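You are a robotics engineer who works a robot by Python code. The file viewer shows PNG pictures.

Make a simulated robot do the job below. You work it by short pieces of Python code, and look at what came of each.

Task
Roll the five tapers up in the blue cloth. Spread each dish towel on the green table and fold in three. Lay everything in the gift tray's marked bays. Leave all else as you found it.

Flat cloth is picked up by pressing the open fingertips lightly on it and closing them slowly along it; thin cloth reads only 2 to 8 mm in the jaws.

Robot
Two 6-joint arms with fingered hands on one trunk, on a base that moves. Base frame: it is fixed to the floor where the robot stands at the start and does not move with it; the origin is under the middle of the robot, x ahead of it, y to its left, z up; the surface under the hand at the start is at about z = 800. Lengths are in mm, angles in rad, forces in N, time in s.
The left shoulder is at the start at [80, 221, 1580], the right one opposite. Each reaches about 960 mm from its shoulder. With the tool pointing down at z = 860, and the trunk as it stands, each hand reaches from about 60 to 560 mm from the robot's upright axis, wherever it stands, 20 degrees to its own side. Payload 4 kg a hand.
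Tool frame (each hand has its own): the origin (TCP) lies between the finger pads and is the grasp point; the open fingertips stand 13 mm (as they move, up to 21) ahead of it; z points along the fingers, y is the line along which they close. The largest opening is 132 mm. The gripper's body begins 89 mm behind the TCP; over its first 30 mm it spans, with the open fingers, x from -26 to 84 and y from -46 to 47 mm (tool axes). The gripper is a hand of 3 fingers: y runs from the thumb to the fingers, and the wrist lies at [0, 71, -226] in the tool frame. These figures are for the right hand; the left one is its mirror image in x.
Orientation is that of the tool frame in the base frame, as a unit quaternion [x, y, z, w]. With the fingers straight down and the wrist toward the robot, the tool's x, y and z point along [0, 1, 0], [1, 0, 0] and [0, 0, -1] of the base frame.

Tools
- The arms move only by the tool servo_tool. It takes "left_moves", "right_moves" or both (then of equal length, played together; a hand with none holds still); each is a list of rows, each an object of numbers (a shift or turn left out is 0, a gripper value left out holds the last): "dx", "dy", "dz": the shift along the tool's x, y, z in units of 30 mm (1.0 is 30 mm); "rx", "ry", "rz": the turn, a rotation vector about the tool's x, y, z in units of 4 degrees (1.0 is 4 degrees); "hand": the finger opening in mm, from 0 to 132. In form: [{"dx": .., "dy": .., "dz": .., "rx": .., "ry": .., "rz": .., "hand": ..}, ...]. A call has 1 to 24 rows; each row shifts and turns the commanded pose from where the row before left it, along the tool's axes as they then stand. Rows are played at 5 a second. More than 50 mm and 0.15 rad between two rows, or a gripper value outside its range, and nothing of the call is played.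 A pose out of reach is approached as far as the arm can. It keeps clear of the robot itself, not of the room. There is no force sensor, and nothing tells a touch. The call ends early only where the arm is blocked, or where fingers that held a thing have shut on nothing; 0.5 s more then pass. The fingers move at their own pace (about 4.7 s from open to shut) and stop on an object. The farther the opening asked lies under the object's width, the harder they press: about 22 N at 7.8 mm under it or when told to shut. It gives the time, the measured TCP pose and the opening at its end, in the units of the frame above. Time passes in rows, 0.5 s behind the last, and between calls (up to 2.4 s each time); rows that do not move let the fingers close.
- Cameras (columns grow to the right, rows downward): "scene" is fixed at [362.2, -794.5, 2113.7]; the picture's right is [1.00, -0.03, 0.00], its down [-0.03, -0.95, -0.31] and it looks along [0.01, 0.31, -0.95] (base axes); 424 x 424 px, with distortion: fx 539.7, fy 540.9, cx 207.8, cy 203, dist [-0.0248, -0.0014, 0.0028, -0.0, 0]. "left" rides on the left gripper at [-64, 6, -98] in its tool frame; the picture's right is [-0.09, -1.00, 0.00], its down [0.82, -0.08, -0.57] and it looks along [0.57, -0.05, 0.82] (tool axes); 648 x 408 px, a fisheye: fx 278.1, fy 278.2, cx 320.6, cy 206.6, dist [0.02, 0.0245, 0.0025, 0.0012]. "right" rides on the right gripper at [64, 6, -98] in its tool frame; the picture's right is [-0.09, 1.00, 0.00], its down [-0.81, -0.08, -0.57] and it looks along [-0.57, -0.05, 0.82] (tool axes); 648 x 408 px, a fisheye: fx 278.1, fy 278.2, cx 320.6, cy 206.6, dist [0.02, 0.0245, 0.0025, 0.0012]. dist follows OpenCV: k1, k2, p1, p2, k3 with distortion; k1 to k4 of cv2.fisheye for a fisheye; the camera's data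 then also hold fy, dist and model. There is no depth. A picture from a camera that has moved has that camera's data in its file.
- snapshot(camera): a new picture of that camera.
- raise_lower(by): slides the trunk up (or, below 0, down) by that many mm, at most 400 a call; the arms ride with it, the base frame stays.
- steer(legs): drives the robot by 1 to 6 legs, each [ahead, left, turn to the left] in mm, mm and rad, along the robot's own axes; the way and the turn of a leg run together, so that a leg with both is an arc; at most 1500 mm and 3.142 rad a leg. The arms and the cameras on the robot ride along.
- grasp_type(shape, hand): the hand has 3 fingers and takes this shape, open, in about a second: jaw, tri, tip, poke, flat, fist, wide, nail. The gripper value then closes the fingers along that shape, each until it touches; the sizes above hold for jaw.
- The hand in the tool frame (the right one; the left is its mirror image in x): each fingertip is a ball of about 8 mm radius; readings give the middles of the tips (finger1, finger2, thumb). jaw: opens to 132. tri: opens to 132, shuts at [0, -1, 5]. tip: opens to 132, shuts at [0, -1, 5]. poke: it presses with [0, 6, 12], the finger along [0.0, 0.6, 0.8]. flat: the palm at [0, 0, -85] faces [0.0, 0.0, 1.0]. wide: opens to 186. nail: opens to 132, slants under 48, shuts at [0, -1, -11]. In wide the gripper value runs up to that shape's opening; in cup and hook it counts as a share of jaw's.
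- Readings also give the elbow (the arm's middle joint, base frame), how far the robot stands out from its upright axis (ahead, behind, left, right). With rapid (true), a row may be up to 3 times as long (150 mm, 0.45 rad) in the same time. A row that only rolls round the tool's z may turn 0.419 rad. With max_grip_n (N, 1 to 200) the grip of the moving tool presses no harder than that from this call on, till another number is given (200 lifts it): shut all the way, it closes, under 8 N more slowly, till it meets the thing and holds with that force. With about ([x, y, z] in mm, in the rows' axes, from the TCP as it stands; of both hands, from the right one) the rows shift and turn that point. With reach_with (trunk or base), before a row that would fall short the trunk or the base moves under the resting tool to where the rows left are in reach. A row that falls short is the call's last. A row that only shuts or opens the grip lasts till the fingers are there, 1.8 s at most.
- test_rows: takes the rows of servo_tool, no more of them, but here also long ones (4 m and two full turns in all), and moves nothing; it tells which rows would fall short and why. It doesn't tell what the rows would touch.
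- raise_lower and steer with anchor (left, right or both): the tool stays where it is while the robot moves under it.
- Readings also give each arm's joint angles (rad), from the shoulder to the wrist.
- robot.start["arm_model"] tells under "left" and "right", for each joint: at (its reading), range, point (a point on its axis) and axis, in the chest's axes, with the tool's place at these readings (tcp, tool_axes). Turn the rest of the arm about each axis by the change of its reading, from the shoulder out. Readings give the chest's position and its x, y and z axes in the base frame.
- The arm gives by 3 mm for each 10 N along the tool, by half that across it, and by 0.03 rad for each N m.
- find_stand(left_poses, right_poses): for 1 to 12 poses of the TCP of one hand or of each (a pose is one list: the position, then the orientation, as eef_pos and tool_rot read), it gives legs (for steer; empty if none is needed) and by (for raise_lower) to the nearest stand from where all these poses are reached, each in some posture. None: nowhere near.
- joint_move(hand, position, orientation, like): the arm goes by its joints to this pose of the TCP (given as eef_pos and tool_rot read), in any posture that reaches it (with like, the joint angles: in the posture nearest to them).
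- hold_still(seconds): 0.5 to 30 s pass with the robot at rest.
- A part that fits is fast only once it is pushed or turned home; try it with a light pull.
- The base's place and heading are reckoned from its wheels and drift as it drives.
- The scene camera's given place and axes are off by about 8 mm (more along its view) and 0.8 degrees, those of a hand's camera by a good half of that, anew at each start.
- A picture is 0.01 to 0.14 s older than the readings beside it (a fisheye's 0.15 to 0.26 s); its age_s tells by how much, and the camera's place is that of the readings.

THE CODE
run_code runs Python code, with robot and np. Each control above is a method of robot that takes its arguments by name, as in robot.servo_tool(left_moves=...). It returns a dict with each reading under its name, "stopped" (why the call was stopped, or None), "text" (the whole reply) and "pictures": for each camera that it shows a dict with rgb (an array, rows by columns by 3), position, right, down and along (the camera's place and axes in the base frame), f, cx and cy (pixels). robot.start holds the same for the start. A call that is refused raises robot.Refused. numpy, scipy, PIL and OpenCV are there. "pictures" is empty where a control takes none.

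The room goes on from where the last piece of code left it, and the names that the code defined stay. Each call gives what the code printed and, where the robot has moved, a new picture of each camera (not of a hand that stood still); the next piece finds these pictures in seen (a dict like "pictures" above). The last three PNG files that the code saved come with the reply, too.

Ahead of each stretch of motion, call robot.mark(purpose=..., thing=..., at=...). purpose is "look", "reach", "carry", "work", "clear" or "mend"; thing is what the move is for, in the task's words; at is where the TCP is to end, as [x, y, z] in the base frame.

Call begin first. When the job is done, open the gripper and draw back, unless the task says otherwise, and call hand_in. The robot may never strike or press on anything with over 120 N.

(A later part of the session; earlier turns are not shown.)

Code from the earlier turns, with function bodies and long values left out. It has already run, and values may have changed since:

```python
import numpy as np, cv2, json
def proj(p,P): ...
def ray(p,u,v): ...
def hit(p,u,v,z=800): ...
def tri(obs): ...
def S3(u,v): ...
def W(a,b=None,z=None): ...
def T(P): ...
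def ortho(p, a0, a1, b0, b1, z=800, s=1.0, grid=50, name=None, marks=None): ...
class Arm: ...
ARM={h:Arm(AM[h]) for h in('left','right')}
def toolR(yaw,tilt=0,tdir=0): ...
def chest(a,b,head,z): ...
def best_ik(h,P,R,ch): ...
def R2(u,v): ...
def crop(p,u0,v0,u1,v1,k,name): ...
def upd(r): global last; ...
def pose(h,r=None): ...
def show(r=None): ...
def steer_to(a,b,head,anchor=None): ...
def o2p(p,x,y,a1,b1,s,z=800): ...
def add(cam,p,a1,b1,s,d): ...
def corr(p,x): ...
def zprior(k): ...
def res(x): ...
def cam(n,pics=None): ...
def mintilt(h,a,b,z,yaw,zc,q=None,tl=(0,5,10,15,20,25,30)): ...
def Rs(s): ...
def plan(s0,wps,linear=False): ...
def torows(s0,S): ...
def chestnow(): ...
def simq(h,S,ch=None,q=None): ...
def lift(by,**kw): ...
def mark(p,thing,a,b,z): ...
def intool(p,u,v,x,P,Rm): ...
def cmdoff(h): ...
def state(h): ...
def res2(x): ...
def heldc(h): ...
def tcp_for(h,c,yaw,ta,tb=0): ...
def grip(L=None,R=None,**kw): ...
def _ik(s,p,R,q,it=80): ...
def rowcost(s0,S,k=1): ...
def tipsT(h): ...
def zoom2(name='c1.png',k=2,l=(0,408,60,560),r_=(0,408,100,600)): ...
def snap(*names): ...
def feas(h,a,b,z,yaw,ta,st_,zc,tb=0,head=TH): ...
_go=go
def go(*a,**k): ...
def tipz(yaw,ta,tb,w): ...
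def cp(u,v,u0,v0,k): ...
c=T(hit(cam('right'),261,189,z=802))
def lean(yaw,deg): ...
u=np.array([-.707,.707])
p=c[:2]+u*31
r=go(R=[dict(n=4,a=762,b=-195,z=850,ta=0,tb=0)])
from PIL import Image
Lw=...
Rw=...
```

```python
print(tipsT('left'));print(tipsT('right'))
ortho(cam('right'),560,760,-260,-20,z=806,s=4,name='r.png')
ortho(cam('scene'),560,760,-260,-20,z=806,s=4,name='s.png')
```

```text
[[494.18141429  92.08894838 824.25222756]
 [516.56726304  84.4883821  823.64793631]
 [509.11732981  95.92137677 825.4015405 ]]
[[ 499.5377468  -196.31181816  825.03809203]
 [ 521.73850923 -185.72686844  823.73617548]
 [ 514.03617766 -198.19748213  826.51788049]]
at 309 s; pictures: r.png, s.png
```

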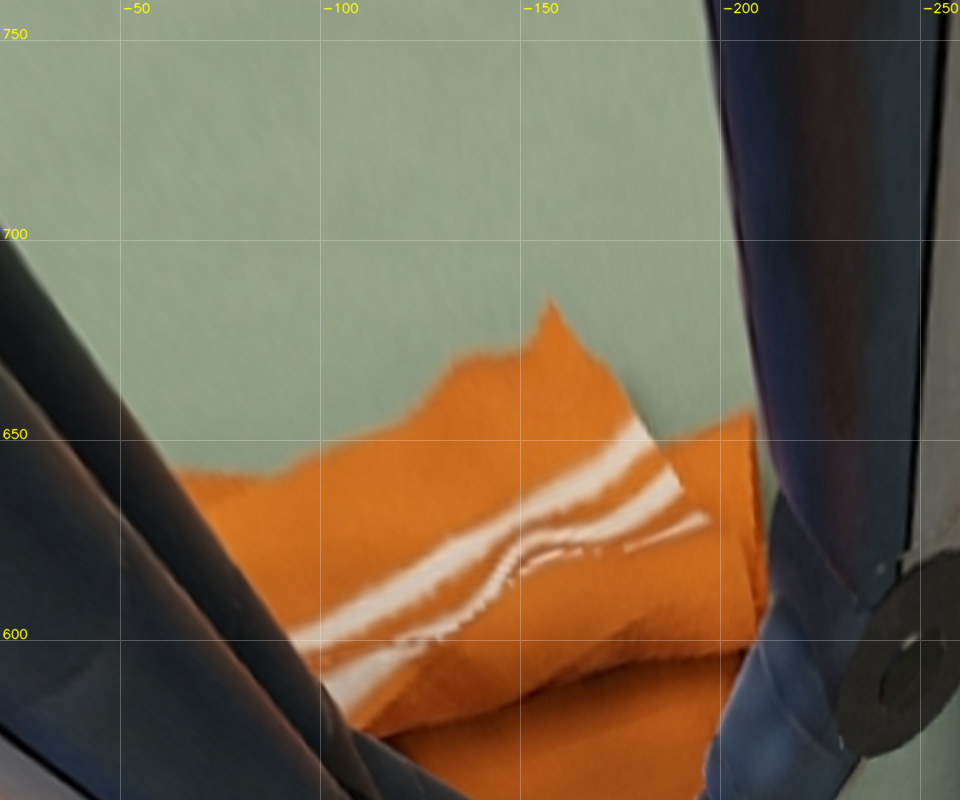

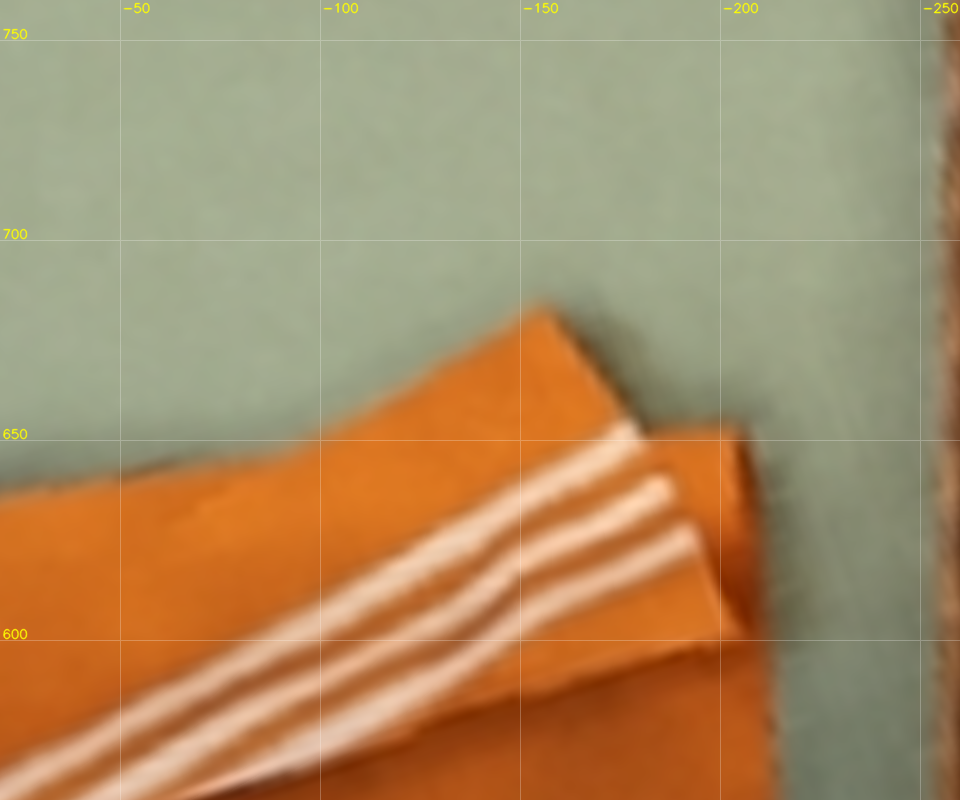

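```python
def by_thumb(a,b,zb,yaw,deg,w,n):
    l=lean(yaw,deg);o=tipz(yaw,l['ta'],l['tb'],w)[2]
    return dict(n=n,a=a-o[0],b=b-o[1],z=zb-o[2],yaw=yaw,h=w,**l)
print(tipz(164,**lean(164,16),w=36))
mark('mend','orange dish towel: take the dropped corner again',684,-124,813)
Rw=[dict(n=2,a=530,z=868,yaw=125,h=20),
    by_thumb(668,-151,845,164,16,36,5),
    by_thumb(670,-151,812,164,16,36,3),
    by_thumb(670,-151,800.0,164,16,36,2),
    by_thumb(709,-130,800.0,164,14,36,5)]
go(R=Rw)
show();print(cmdoff('right'),tipsT('right'))
snap('right','scene')
Image.fromarray(seen['right']['rgb']).resize((1296,816)).save('l.png')
ortho(cam('right'),560,760,-260,-20,z=804,s=4,name='r.png',marks=[tuple(p[:2]) for p in tipsT('right')])
ortho(cam('scene'),280,880,-300,200,z=803,s=2,name='s.png')
```

```text
[[-28.73655957  -4.24351737  -5.92811574]
 [-22.12126303  18.82676333  -5.92811574]
 [ 22.9117948   -6.56985144 -19.20387037]]
left T [506.6  92.1 829.6] yaw -115.1 z [-0.  0. -1.] w 0.0 q [-0.393, -0.274, 2.047, -0.705, -1.695, -1.742]
right T [ 686.6 -123.5  821. ] yaw 163.6 z [-0.23  0.07 -0.97] w 35.9 q [-0.393, 0.295, 1.415, -0.288, -1.358, -2.447]
t 313.5 base [101.0, -131.3, -0.372] chest [98.9, -134.1, 1395.2] stopped None
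[-0.43115195 -0.48277265 -3.82512989] [[ 657.7127129  -127.22223289  822.80852248]
 [ 663.79792807 -104.30950772  821.89902709]
 [ 710.39403535 -131.0667397   810.7678401 ]]
at 314 s; pictures: scene, right, l.png, r.png, s.png
```

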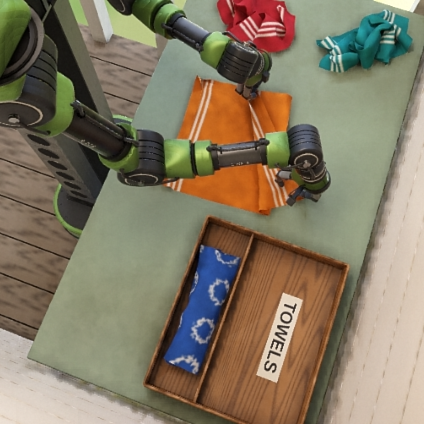

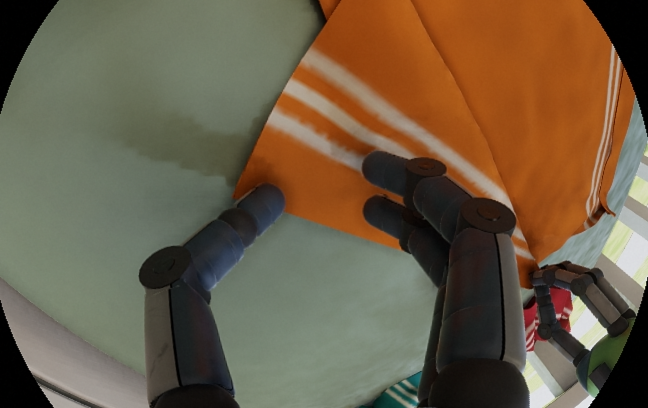

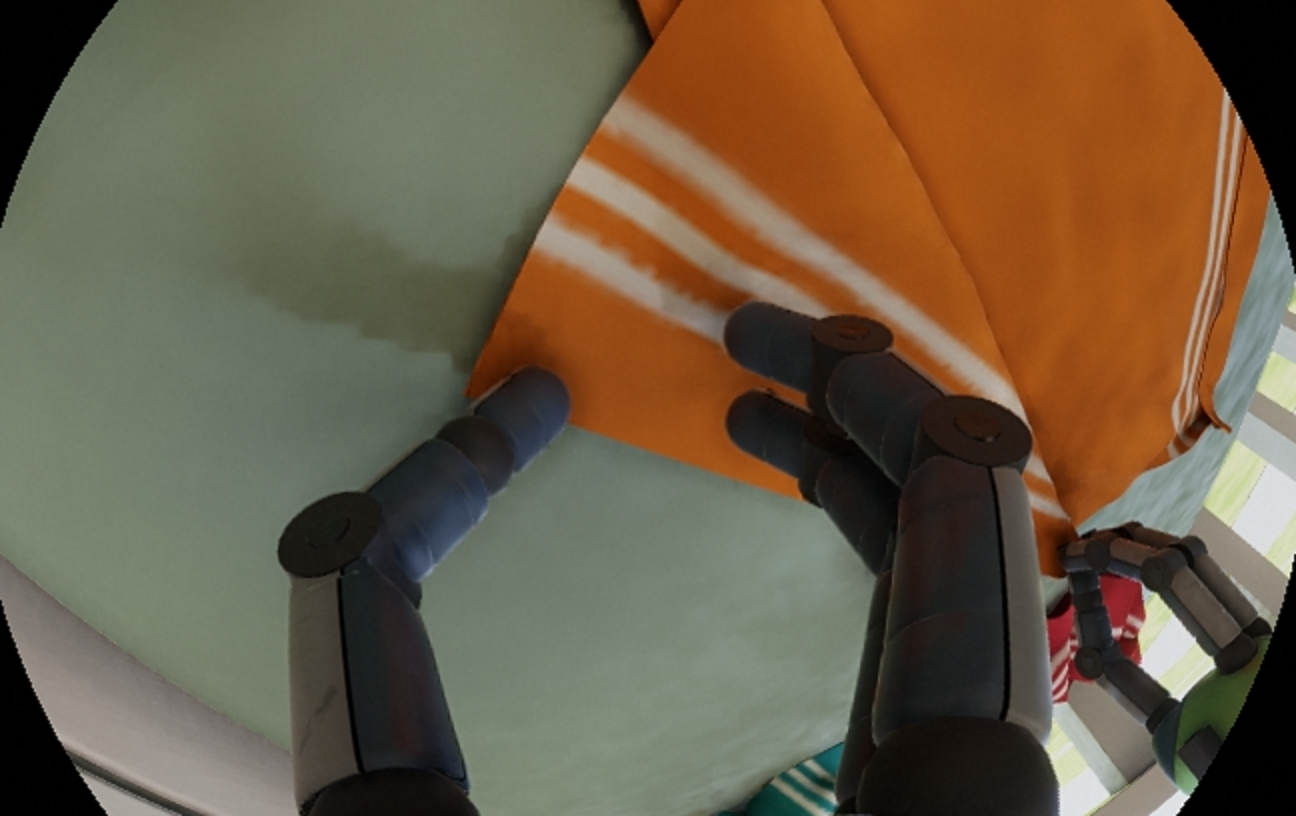

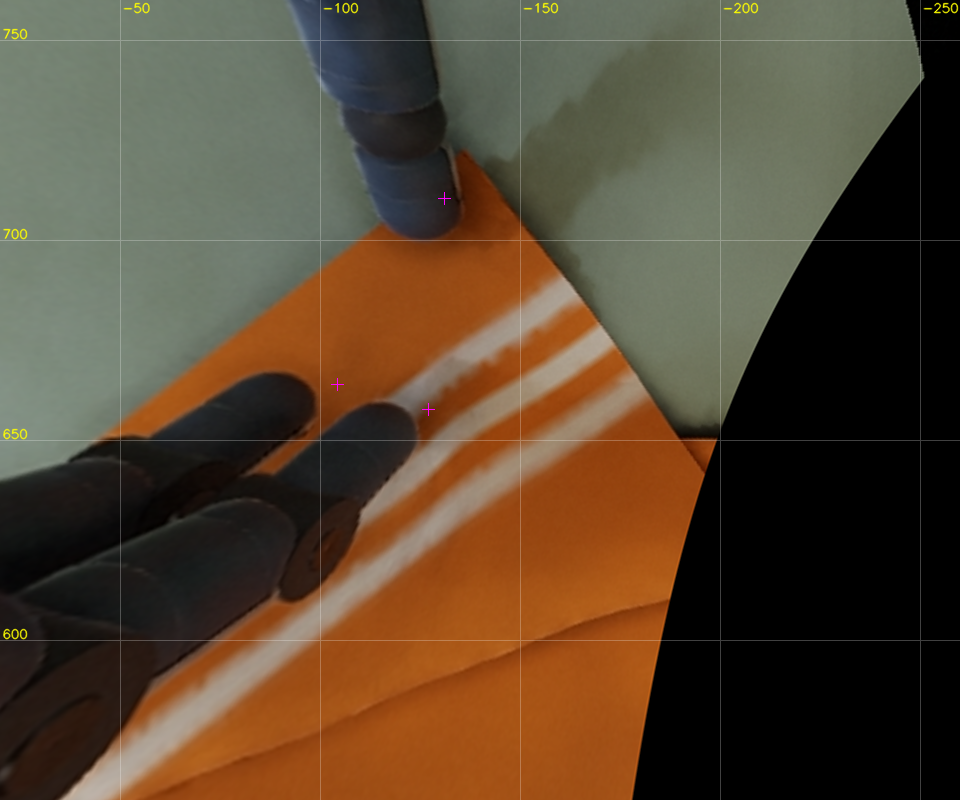

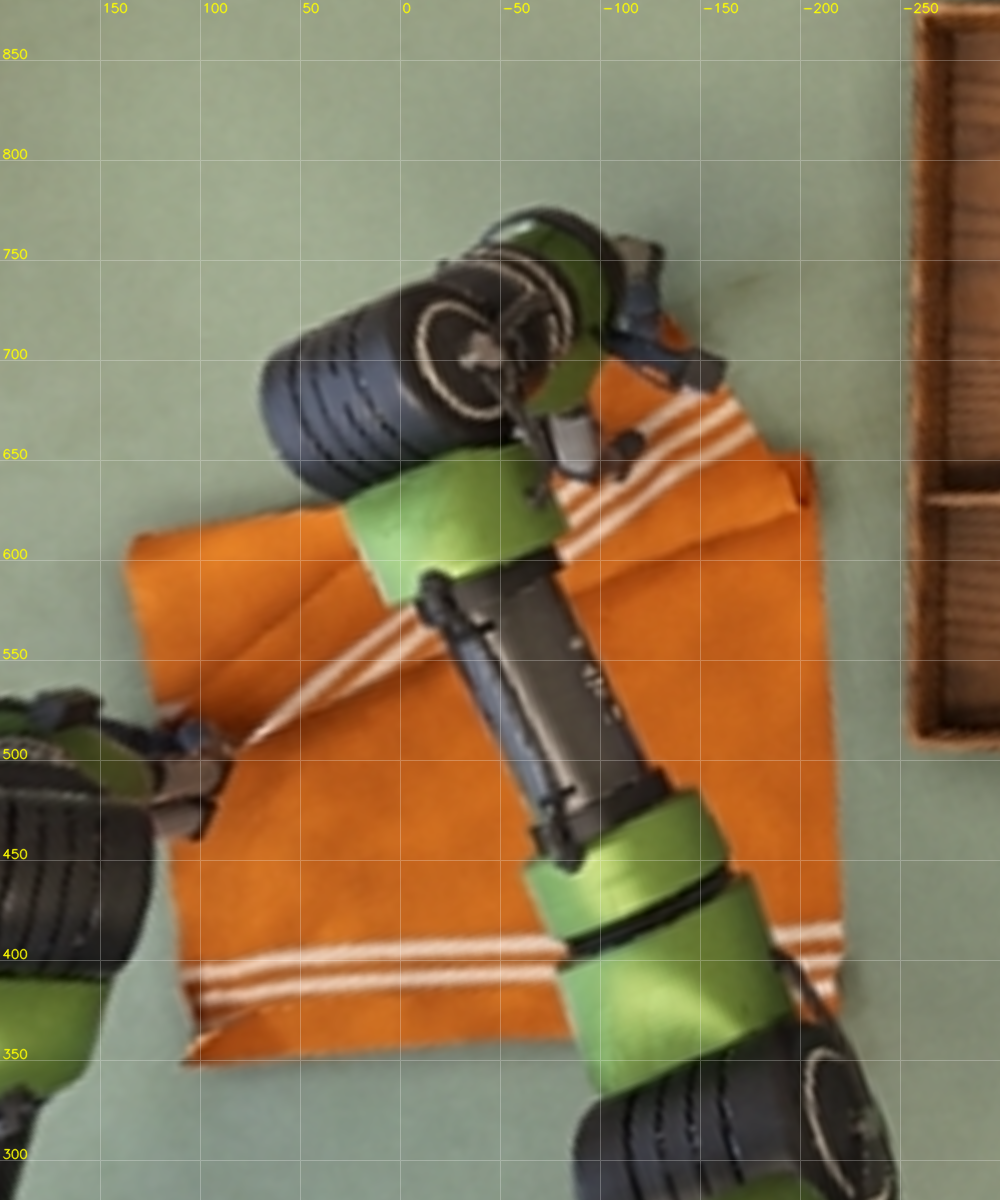

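```python
go(R=[by_thumb(710,-131,800.0,168,2.0,35,3)])
print(cmdoff('right'),tipsT('right'))
grip(R=0)
print(cmdoff('right'),tipsT('right'))
go(R=[dict(n=3,a=676,b=-128,z=852,ta=0,tb=0)])
show()
snap('right','scene')
Image.fromarray(seen['right']['rgb']).resize((1296,816)).save('r.png')
ortho(cam('scene'),280,880,-300,200,z=803,s=2,name='s.png')
```

```text
[ 0.25891254 -1.36349642 -3.51019681] [[ 657.17056934 -130.44449697  812.75842918]
 [ 662.40787788 -107.73355086  812.46941999]
 [ 713.5691566  -130.14624956  810.30274125]]
[ 0.21910792 -0.57937623 -1.56362976] [[ 681.62784555 -136.24445866  809.90355408]
 [ 687.18292877 -113.40037199  810.16576528]
 [ 686.90761576 -126.1245551   811.62156991]]
left T [507.2  92.1 829.5] yaw -115.1 z [-0.  0. -1.] w 0.0 q [-0.393, -0.276, 2.049, -0.705, -1.696, -1.742]
right T [ 676.1 -128.6  851.9] yaw 168.1 z [ 0.   -0.01 -1.  ] w 0.0 q [-0.468, 0.138, 1.686, -0.442, -1.274, -2.452]
t 318.4 base [101.0, -131.3, -0.372] chest [100.5, -134.7, 1395.1] stopped None
at 320 s; pictures: scene, right, r.png, s.png
```

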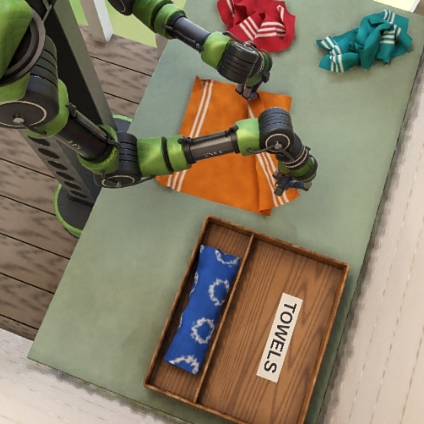

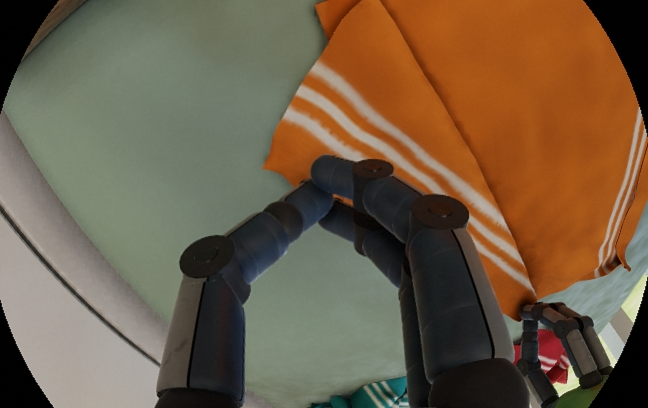

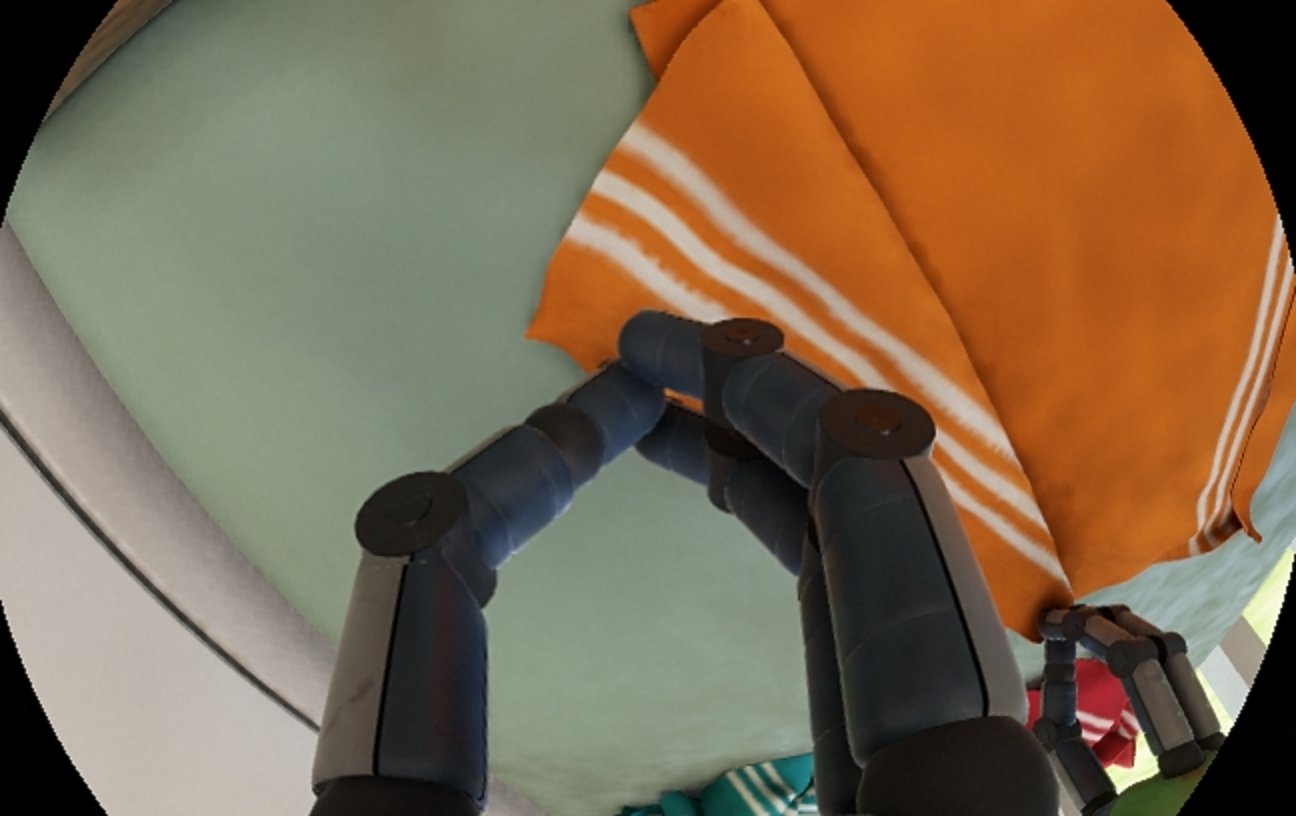

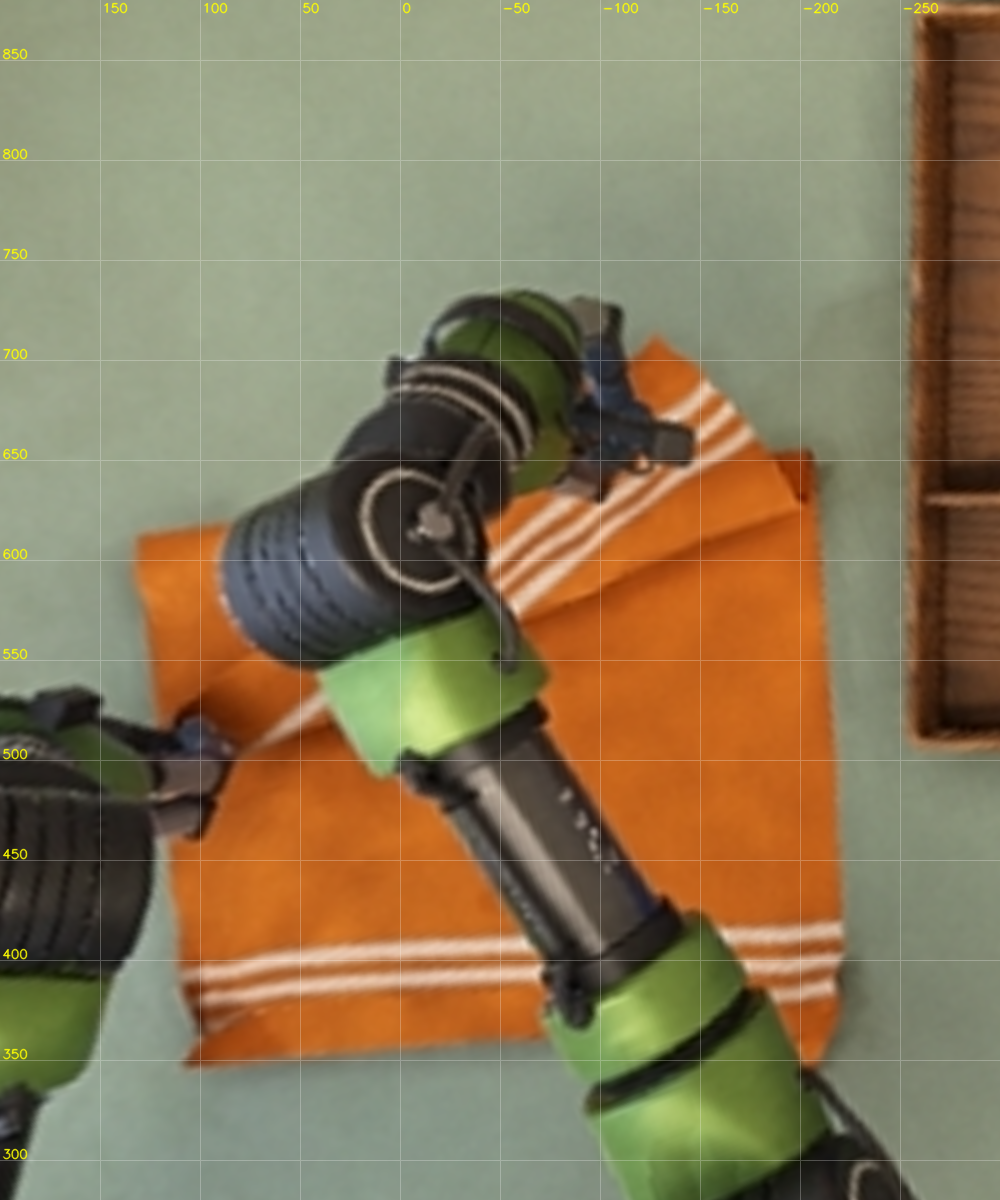

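```python
snap('left')
Image.fromarray(seen['left']['rgb']).resize((1296,816)).save('l.png')
ortho(cam('right'),600,760,-220,-40,z=804,s=5,name='r.png')
```

```text
at 321 s; pictures: l.png, r.png
```

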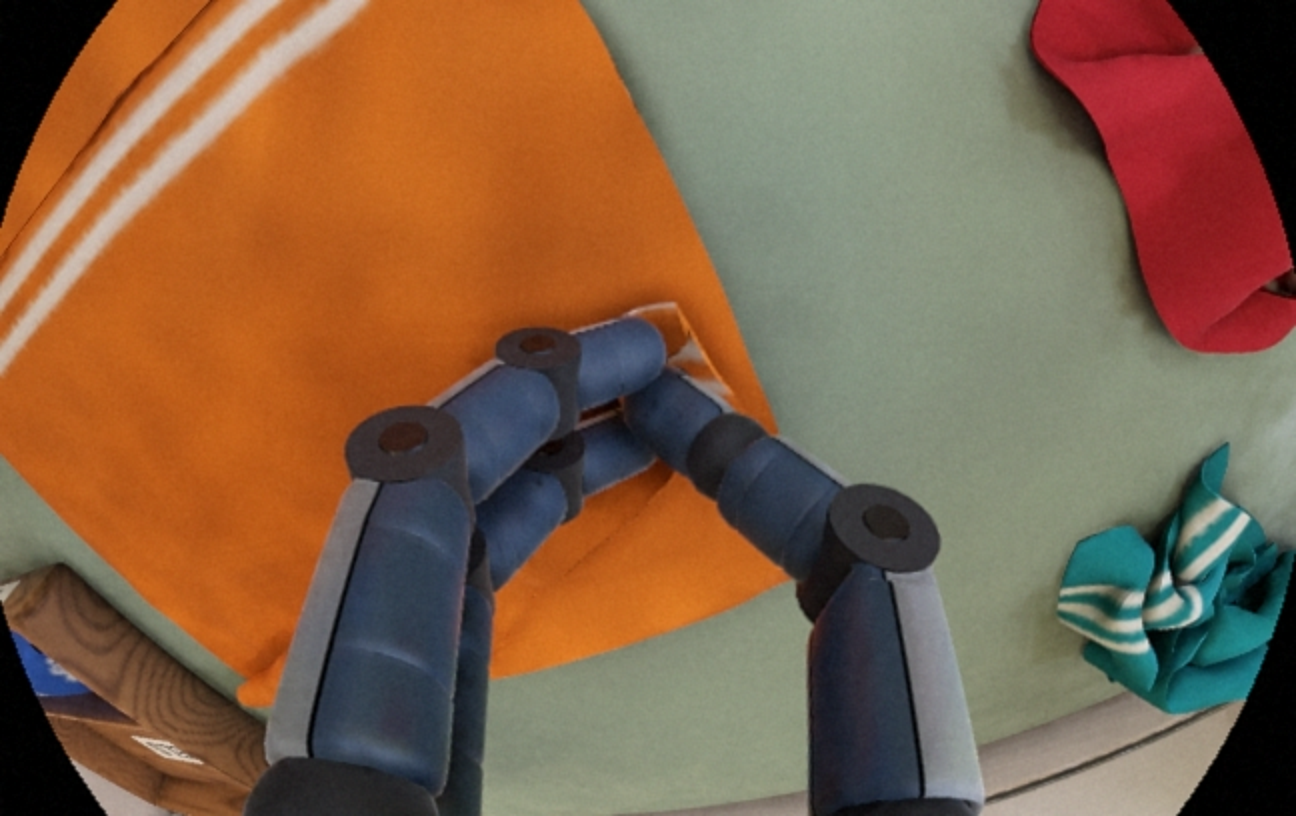

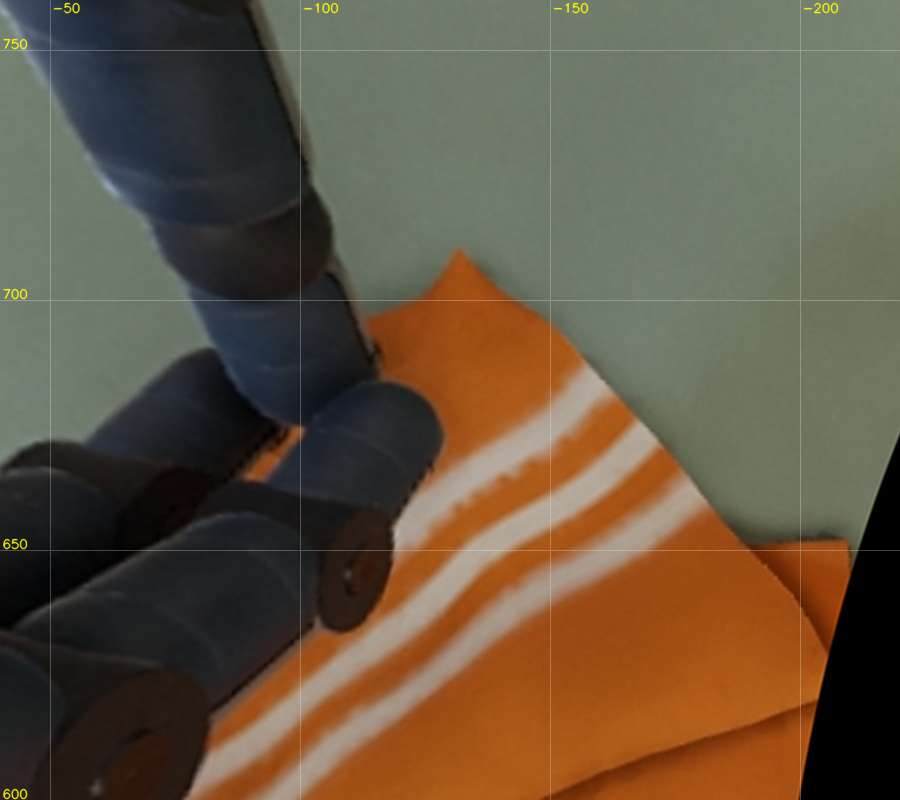

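```python
mark('mend','orange dish towel: take the dropped corner again',691,-105,813)
go(R=[by_thumb(694,-141,822,130,12,42,7),by_thumb(694,-141,800,130,12,42,3),by_thumb(709,-127,800,130,9,42,3),by_thumb(709,-127,799.3,130,2.5,42,2)])
print(cmdoff('right'),tipsT('right'))
snap('right');p1=seen['right']['rgb'].copy()
go(R=[dict(n=7,h=16)])
print(cmdoff('right'),tipsT('right'))
snap('right');p2=seen['right']['rgb'].copy()
Image.fromarray(np.hstack([p1[100:300,200:440],p2[100:300,200:440]])).resize((1440,600),Image.LANCZOS).save('r.png')
```

```text
[-0.16440064 -1.75004889 -2.26224766] [[ 662.79489082  -88.49549436  812.05862843]
 [ 682.1276613   -72.33139572  812.1354428 ]
 [ 709.45991755 -126.37274679  810.59267175]]
[-0.08494593 -0.9328669  -0.95825624] [[ 675.13000474 -102.78191008  810.09740872]
 [ 691.80884238  -86.88057228  811.10925412]
 [ 698.30578561 -111.72660047  810.66810589]]
at 326 s; pictures: scene, right, r.png
```

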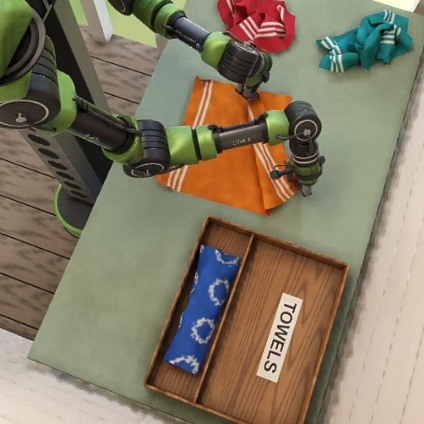

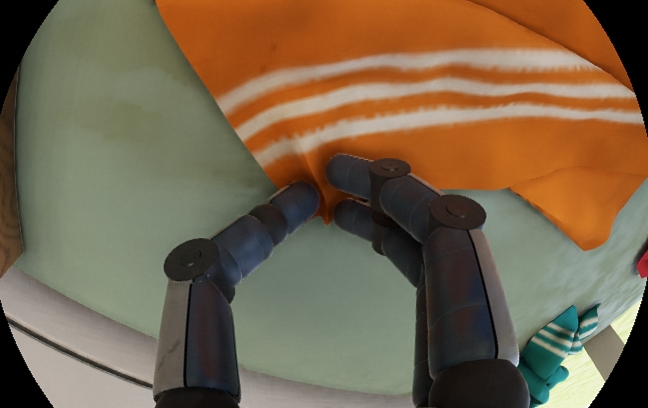

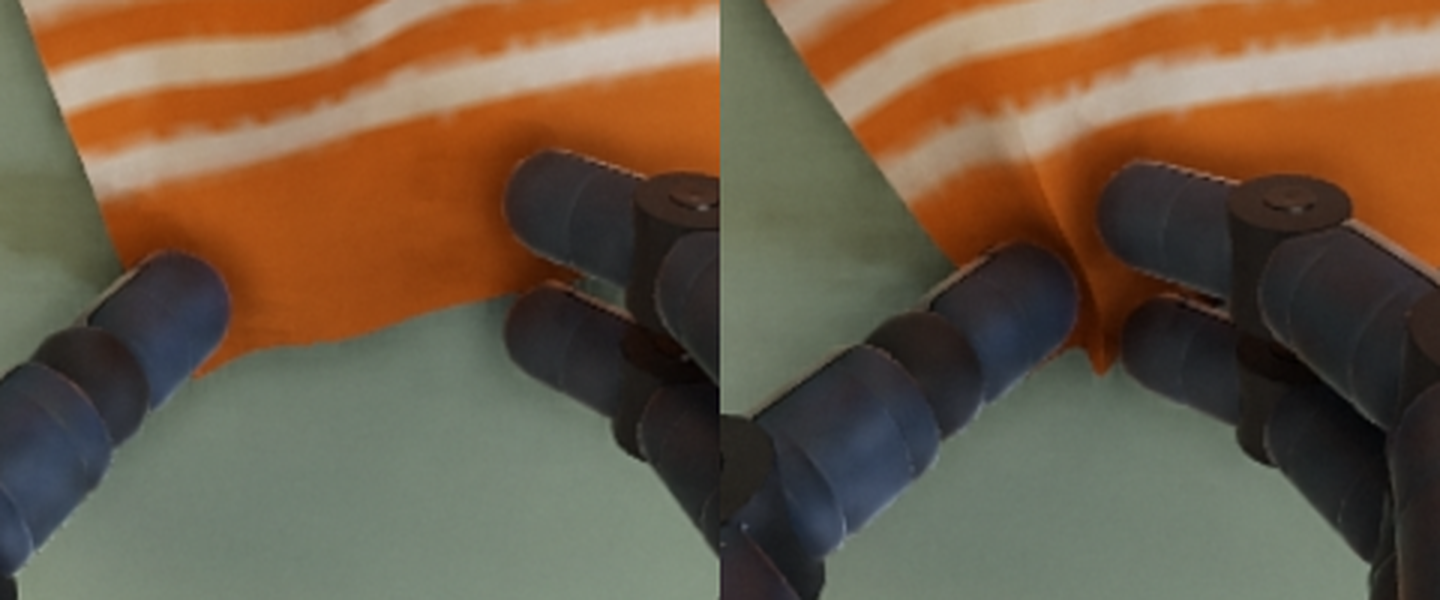

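```python
grip(R=0)
print(cmdoff('right'),tipsT('right'))
snap('right');p1=seen['right']['rgb'].copy()
go(R=[dict(n=4,a=672,b=-120,z=868,ta=0,tb=0,yaw=125)])
show()
snap('right','scene');p2=seen['right']['rgb'].copy()
Image.fromarray(np.hstack([p1[100:300,200:440],p2[100:300,200:440]])).resize((1440,600),Image.LANCZOS).save('r.png')
ortho(cam('scene'),280,880,-300,200,z=803,s=2,name='s.png')
```

```text
[-0.10488891 -0.42347131 -0.11282946] [[ 678.38898067 -106.92171156  810.55365021]
 [ 696.15640837  -91.23182824  812.8265502 ]
 [ 694.09112379 -107.74658663  812.95828797]]
left T [507.2  92.2 829.4] yaw -115.1 z [-0.  0. -1.] w 0.0 q [-0.394, -0.276, 2.049, -0.705, -1.696, -1.74]
right T [ 671.8 -119.9  868.1] yaw 125.2 z [ 0. -0. -1.] w 7.0 q [-0.541, 0.269, 1.56, -0.709, -1.724, -1.789]
t 328.4 base [101.0, -131.3, -0.372] chest [100.6, -134.5, 1395.1] stopped None
at 328 s; pictures: scene, right, r.png, s.png
```

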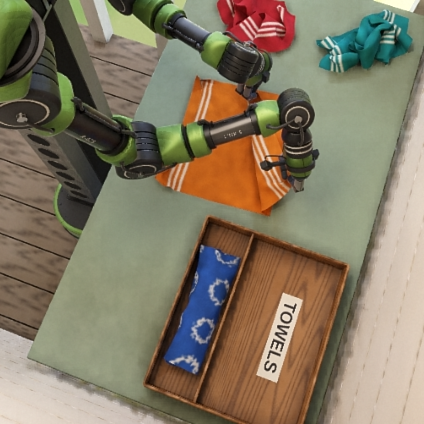

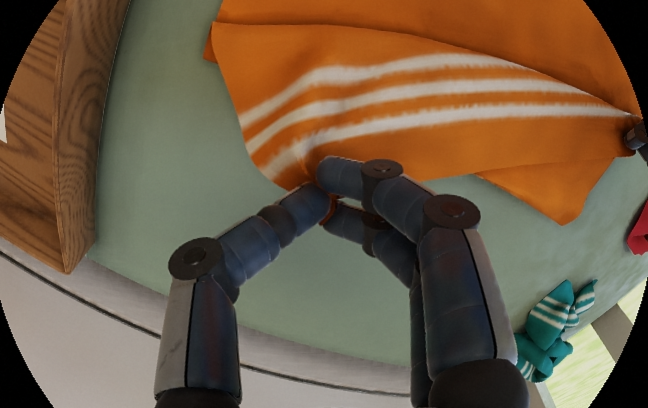

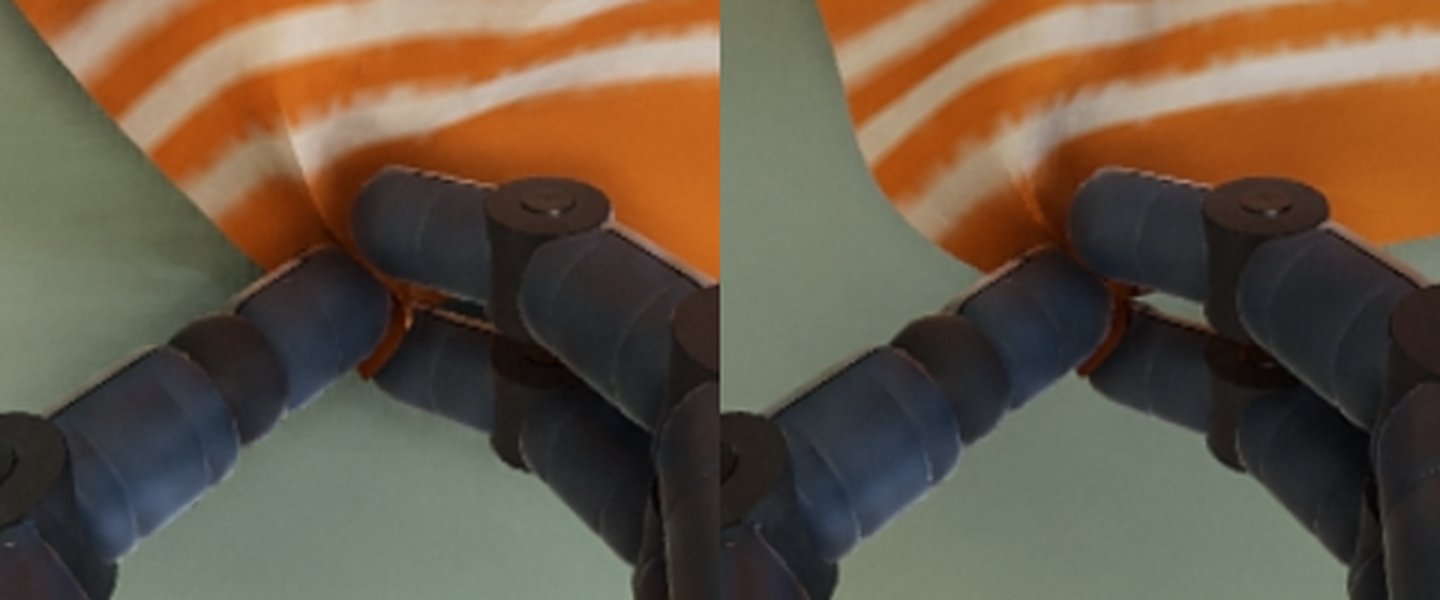

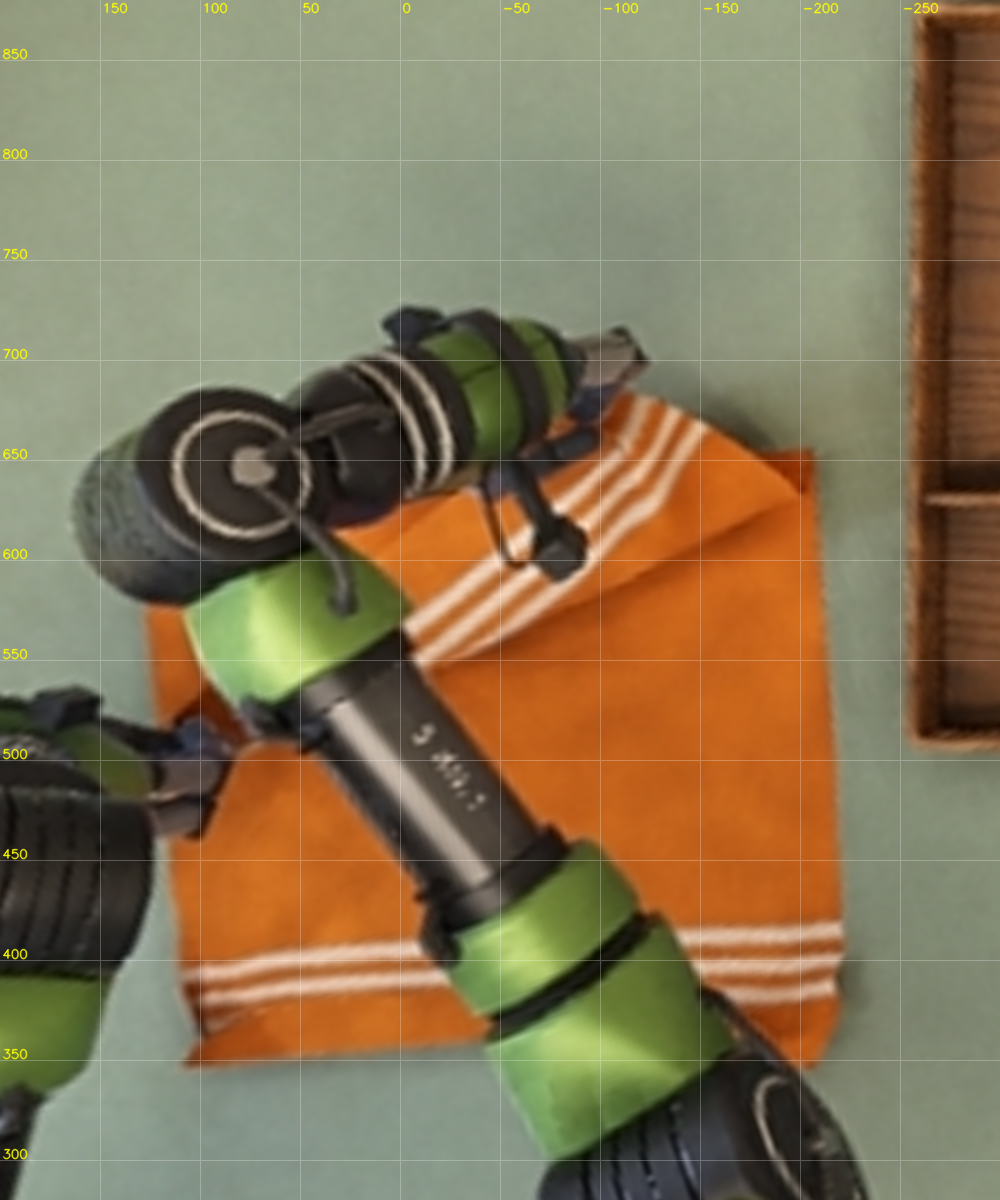

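```python
def TF(O,ang):
    u=np.array([np.cos(np.radians(ang)),np.sin(np.radians(ang))]);v=np.array([-u[1],u[0]])
    return lambda x,y: dict(zip('ab',(np.array(O)+x*u+y*v).round(1)))
F=TF((348,-224),3.5)
Rw=[dict(n=4,z=985,yaw=112,tb=5,**F(275,50)),dict(n=4,z=1085,yaw=108,tb=8,**F(200,38)),dict(n=2,z=1107,**F(145,36)),dict(n=2,z=1085,**F(100,36)),dict(n=5,z=955,**F(-22,36))]
Lw=[dict(n=4,z=955,yaw=-125,**F(215,304)),dict(n=4,z=1055,yaw=-135,**F(190,303)),dict(n=2,z=1077,**F(145,302)),dict(n=2,z=1055,**F(100,302)),dict(n=5,z=925,**F(-22,302))]
for l,r in zip(Lw,Rw): print(l,r,np.linalg.norm([l[k]-r[k] for k in 'abz']).round())
r=go(L=Lw,R=Rw,dry=True)
print(r.get('text') if isinstance(r,dict) else r)
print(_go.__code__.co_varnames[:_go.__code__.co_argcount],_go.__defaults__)
for zc in (1395,1480,1560):
    print(zc,feas('right',324,-189,955,108,0,(142,-85),zc,tb=8),feas('left',308,76,925,-135,0,(142,-85),zc),feas('right',491,-179,1107,108,0,(142,-85),zc,tb=8),feas('left',474,86,1077,-135,0,(142,-85),zc),feas('right',491,-179,822,108,0,(142,-85),zc,tb=8))
```

```text
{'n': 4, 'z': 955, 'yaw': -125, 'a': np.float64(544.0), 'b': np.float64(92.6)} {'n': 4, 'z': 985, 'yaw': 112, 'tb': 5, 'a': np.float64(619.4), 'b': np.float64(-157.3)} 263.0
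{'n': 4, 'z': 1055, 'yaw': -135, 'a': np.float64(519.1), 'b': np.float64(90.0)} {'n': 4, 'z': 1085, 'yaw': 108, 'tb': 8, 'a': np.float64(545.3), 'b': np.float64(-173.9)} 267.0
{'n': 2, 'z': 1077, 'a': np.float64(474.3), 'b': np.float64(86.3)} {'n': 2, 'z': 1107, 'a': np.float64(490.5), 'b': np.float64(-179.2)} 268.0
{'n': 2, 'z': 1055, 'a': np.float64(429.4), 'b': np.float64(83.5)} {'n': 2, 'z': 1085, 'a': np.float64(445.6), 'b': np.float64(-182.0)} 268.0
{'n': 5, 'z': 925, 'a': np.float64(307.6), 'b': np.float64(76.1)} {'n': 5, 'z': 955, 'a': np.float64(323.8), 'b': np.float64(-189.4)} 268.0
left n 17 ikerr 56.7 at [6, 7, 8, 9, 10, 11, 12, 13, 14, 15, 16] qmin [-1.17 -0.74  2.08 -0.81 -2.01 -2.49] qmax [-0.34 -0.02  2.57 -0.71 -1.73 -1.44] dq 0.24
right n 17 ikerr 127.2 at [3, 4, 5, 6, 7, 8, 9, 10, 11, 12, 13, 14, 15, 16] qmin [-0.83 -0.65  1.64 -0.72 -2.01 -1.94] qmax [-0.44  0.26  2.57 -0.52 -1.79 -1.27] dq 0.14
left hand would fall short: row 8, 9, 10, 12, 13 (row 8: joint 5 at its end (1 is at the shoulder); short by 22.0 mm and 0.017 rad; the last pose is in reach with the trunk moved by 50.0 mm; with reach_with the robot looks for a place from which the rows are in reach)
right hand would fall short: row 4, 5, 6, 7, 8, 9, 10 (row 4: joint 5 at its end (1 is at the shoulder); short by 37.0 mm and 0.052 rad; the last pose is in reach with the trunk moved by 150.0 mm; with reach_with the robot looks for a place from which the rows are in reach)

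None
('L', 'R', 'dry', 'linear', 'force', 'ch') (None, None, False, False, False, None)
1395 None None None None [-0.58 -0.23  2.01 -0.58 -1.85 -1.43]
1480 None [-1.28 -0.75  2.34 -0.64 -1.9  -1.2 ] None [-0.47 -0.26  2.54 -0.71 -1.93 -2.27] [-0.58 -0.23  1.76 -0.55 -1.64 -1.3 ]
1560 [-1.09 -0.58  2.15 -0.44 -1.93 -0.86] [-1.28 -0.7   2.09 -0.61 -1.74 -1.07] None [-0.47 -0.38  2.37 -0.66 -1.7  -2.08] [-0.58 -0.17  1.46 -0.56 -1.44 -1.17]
at 328 s; pictures: scene
```

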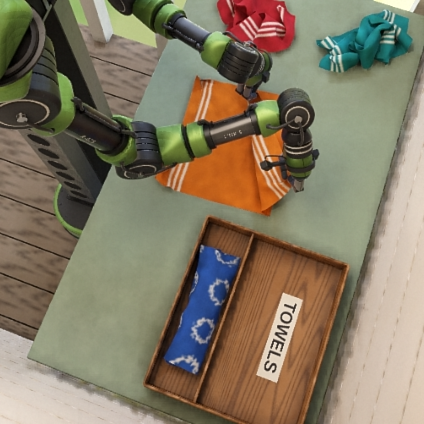

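```python
for ta in (10,20,30):
  for zc in (1560,):
    print(ta,zc,feas('right',324,-189,955,108,ta,(142,-85),zc,tb=8),feas('left',308,76,925,-135,ta,(142,-85),zc),feas('right',491,-179,1107,108,ta,(142,-85),zc,tb=8),feas('left',474,86,1077,-135,ta,(142,-85),zc),feas('right',491,-179,822,108,ta,(142,-85),zc,tb=8))
print(ARM['right'].__dict__.keys())
print({k:v for k,v in ARM['right'].__dict__.items() if k in('lo','hi','rng','range')})
```

```text
10 1560 [-1.32 -0.61  2.14 -0.5  -1.95 -0.58] [-1.62 -0.7   2.06 -0.63 -1.9  -0.73] None [-0.56 -0.49  2.4  -0.77 -1.56 -1.88] [-0.67 -0.24  1.51 -0.66 -1.37 -0.97]
20 1560 None None [-0.77 -0.34  2.39 -0.82 -1.93 -1.33] [-0.68 -0.6   2.4  -0.91 -1.46 -1.64] [-0.77 -0.3   1.5  -0.78 -1.33 -0.73]
30 1560 None None [-0.88 -0.43  2.39 -0.92 -1.85 -1.12] [-0.83 -0.68  2.37 -1.09 -1.43 -1.37] [-0.89 -0.32  1.46 -0.91 -1.33 -0.47]
dict_keys(['q0', 'rng', 'pt', 'ax', 'tcp', 'R'])
{'rng': array([[-1.8675 ,  1.8675 ],
       [-1.15192,  2.16421],
       [ 0.03491,  2.56563],
       [-2.86234,  2.86234],
       [-2.00713,  2.00713],
       [-3.00197,  3.00197]])}
at 328 s; pictures: none, as the robot has not moved
```

```python
def best_tilt(h,a,b,z,yaw,st,zc,tas=(-15,0,10,20,30),tbs=(-20,-10,0,10,20),top=4):
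    out=[]
    for ta in tas:
        for tb in tbs:
            q=feas(h,a,b,z,yaw,ta,st,zc,tb=tb)
            if q is not None: out.append((round(float(ARM[h].margin(q)),2),ta,tb))
    return sorted(out,reverse=True)[:top],[o for o in sorted(out,key=lambda o:o[1]**2+o[2]**2) if o[0]>.08][:3]
zc=1575
for (h,yaw,pts) in (('right',115,[(545,-174,1085),(491,-179,1107),(445,-182,1085),(324,-189,955)]),('left',-135,[(519,90,1055),(474,86,1077),(429,83,1055),(308,76,925)])):
    for p in pts: print(h,p,best_tilt(h,*p,yaw,(142,-85),zc))
```

```text
right (545, -174, 1085) ([(0.34, 30, 10), (0.33, 20, 10), (0.31, 10, 20), (0.3, 20, 20)], [(0.11, 10, 0), (0.2, 10, 10), (0.16, 0, 20)])
right (491, -179, 1107) ([(0.21, 30, 10), (0.2, 20, 10), (0.17, 10, 20), (0.16, 30, 20)], [(0.11, 10, 10), (0.17, 10, 20), (0.2, 20, 10)])
right (445, -182, 1085) ([(0.21, 30, 10), (0.19, 20, 10), (0.17, 30, 20), (0.15, 0, 20)], [(0.12, 10, 10), (0.15, 0, 20), (0.14, 10, 20)])
right (324, -189, 955) ([(0.41, 0, 20), (0.4, 10, 20), (0.35, -15, 20), (0.22, 20, 20)], [(0.22, 0, 10), (0.17, 10, 10), (0.16, -15, 10)])
left (519, 90, 1055) ([(0.43, 30, 20), (0.42, 30, 10), (0.41, 20, 20), (0.4, 20, 10)], [(0.38, 0, 0), (0.34, 0, -10), (0.35, 0, 10)])
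left (474, 86, 1077) ([(0.32, 30, 10), (0.28, 20, 10), (0.28, 10, 10), (0.25, 30, 0)], [(0.24, 0, 0), (0.19, 0, -10), (0.24, 0, 10)])
left (429, 83, 1055) ([(0.29, 30, 0), (0.26, 10, 10), (0.26, -15, -10), (0.26, -15, -20)], [(0.22, 0, 0), (0.18, 0, -10), (0.21, 0, 10)])
left (308, 76, 925) ([(0.46, -15, -10), (0.41, -15, -20), (0.38, -15, 0), (0.36, 0, -10)], [(0.31, 0, 0), (0.36, 0, -10), (0.1, 0, 10)])
at 328 s; pictures: none, as the robot has not moved
```

```python
mark('work','orange dish towel: fold the middle third over the near third',316,-56,940)
go(L=[dict(n=3,a=535,b=92,z=838,yaw=-125)],R=[dict(n=3,a=635,b=-155,z=868,yaw=118,tb=10,ta=4)])
lift(180)
show()
Rw=[dict(n=3,z=1092,yaw=115,tb=15,ta=12,**F(200,38)),dict(n=2,z=1107,**F(145,36)),dict(n=2,z=1085,**F(100,36)),dict(n=5,z=955,ta=0,**F(-22,36))]
Lw=[dict(n=3,z=1060,yaw=-135,**F(185,303)),dict(n=2,z=1077,**F(145,302)),dict(n=2,z=1055,**F(100,302)),dict(n=5,z=925,**F(-22,302))]
go(L=Lw,R=Rw)
show()
snap('right','left','scene')
Image.fromarray(seen['right']['rgb']).resize((1296,816)).save('r.png')
Image.fromarray(seen['left']['rgb']).resize((1296,816)).save('l.png')
ortho(cam('scene'),280,880,-300,200,z=803,s=2,name='s.png')
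```

```text
left T [ 534.9   91.7 1017.5] yaw -125.1 z [-0.  0. -1.] w 0.0 q [-0.354, -0.236, 2.039, -0.672, -1.585, -1.92]
right T [ 635.3 -155.3 1047.6] yaw 118.4 z [ 0.07  0.17 -0.98] w 7.0 q [-0.447, 0.08, 1.817, -0.578, -1.712, -1.693]
t 332.4 base [101.0, -131.3, -0.372] chest [100.2, -134.7, 1575.5] stopped None
left T [307.7  75.6 924. ] yaw -134.8 z [-0.  0. -1.] w 0.0 q [-1.234, -0.693, 2.04, -0.621, -1.676, -1.086]
right T [ 323.1 -189.4  954.4] yaw 115.7 z [ 0.    0.26 -0.97] w 6.8 q [-1.052, -0.646, 2.14, -0.438, -1.688, -0.918]
t 335.4 base [101.0, -131.3, -0.372] chest [98.5, -134.3, 1575.3] stopped None
at 336 s; pictures: scene, right, left, r.png, l.png, s.png
```

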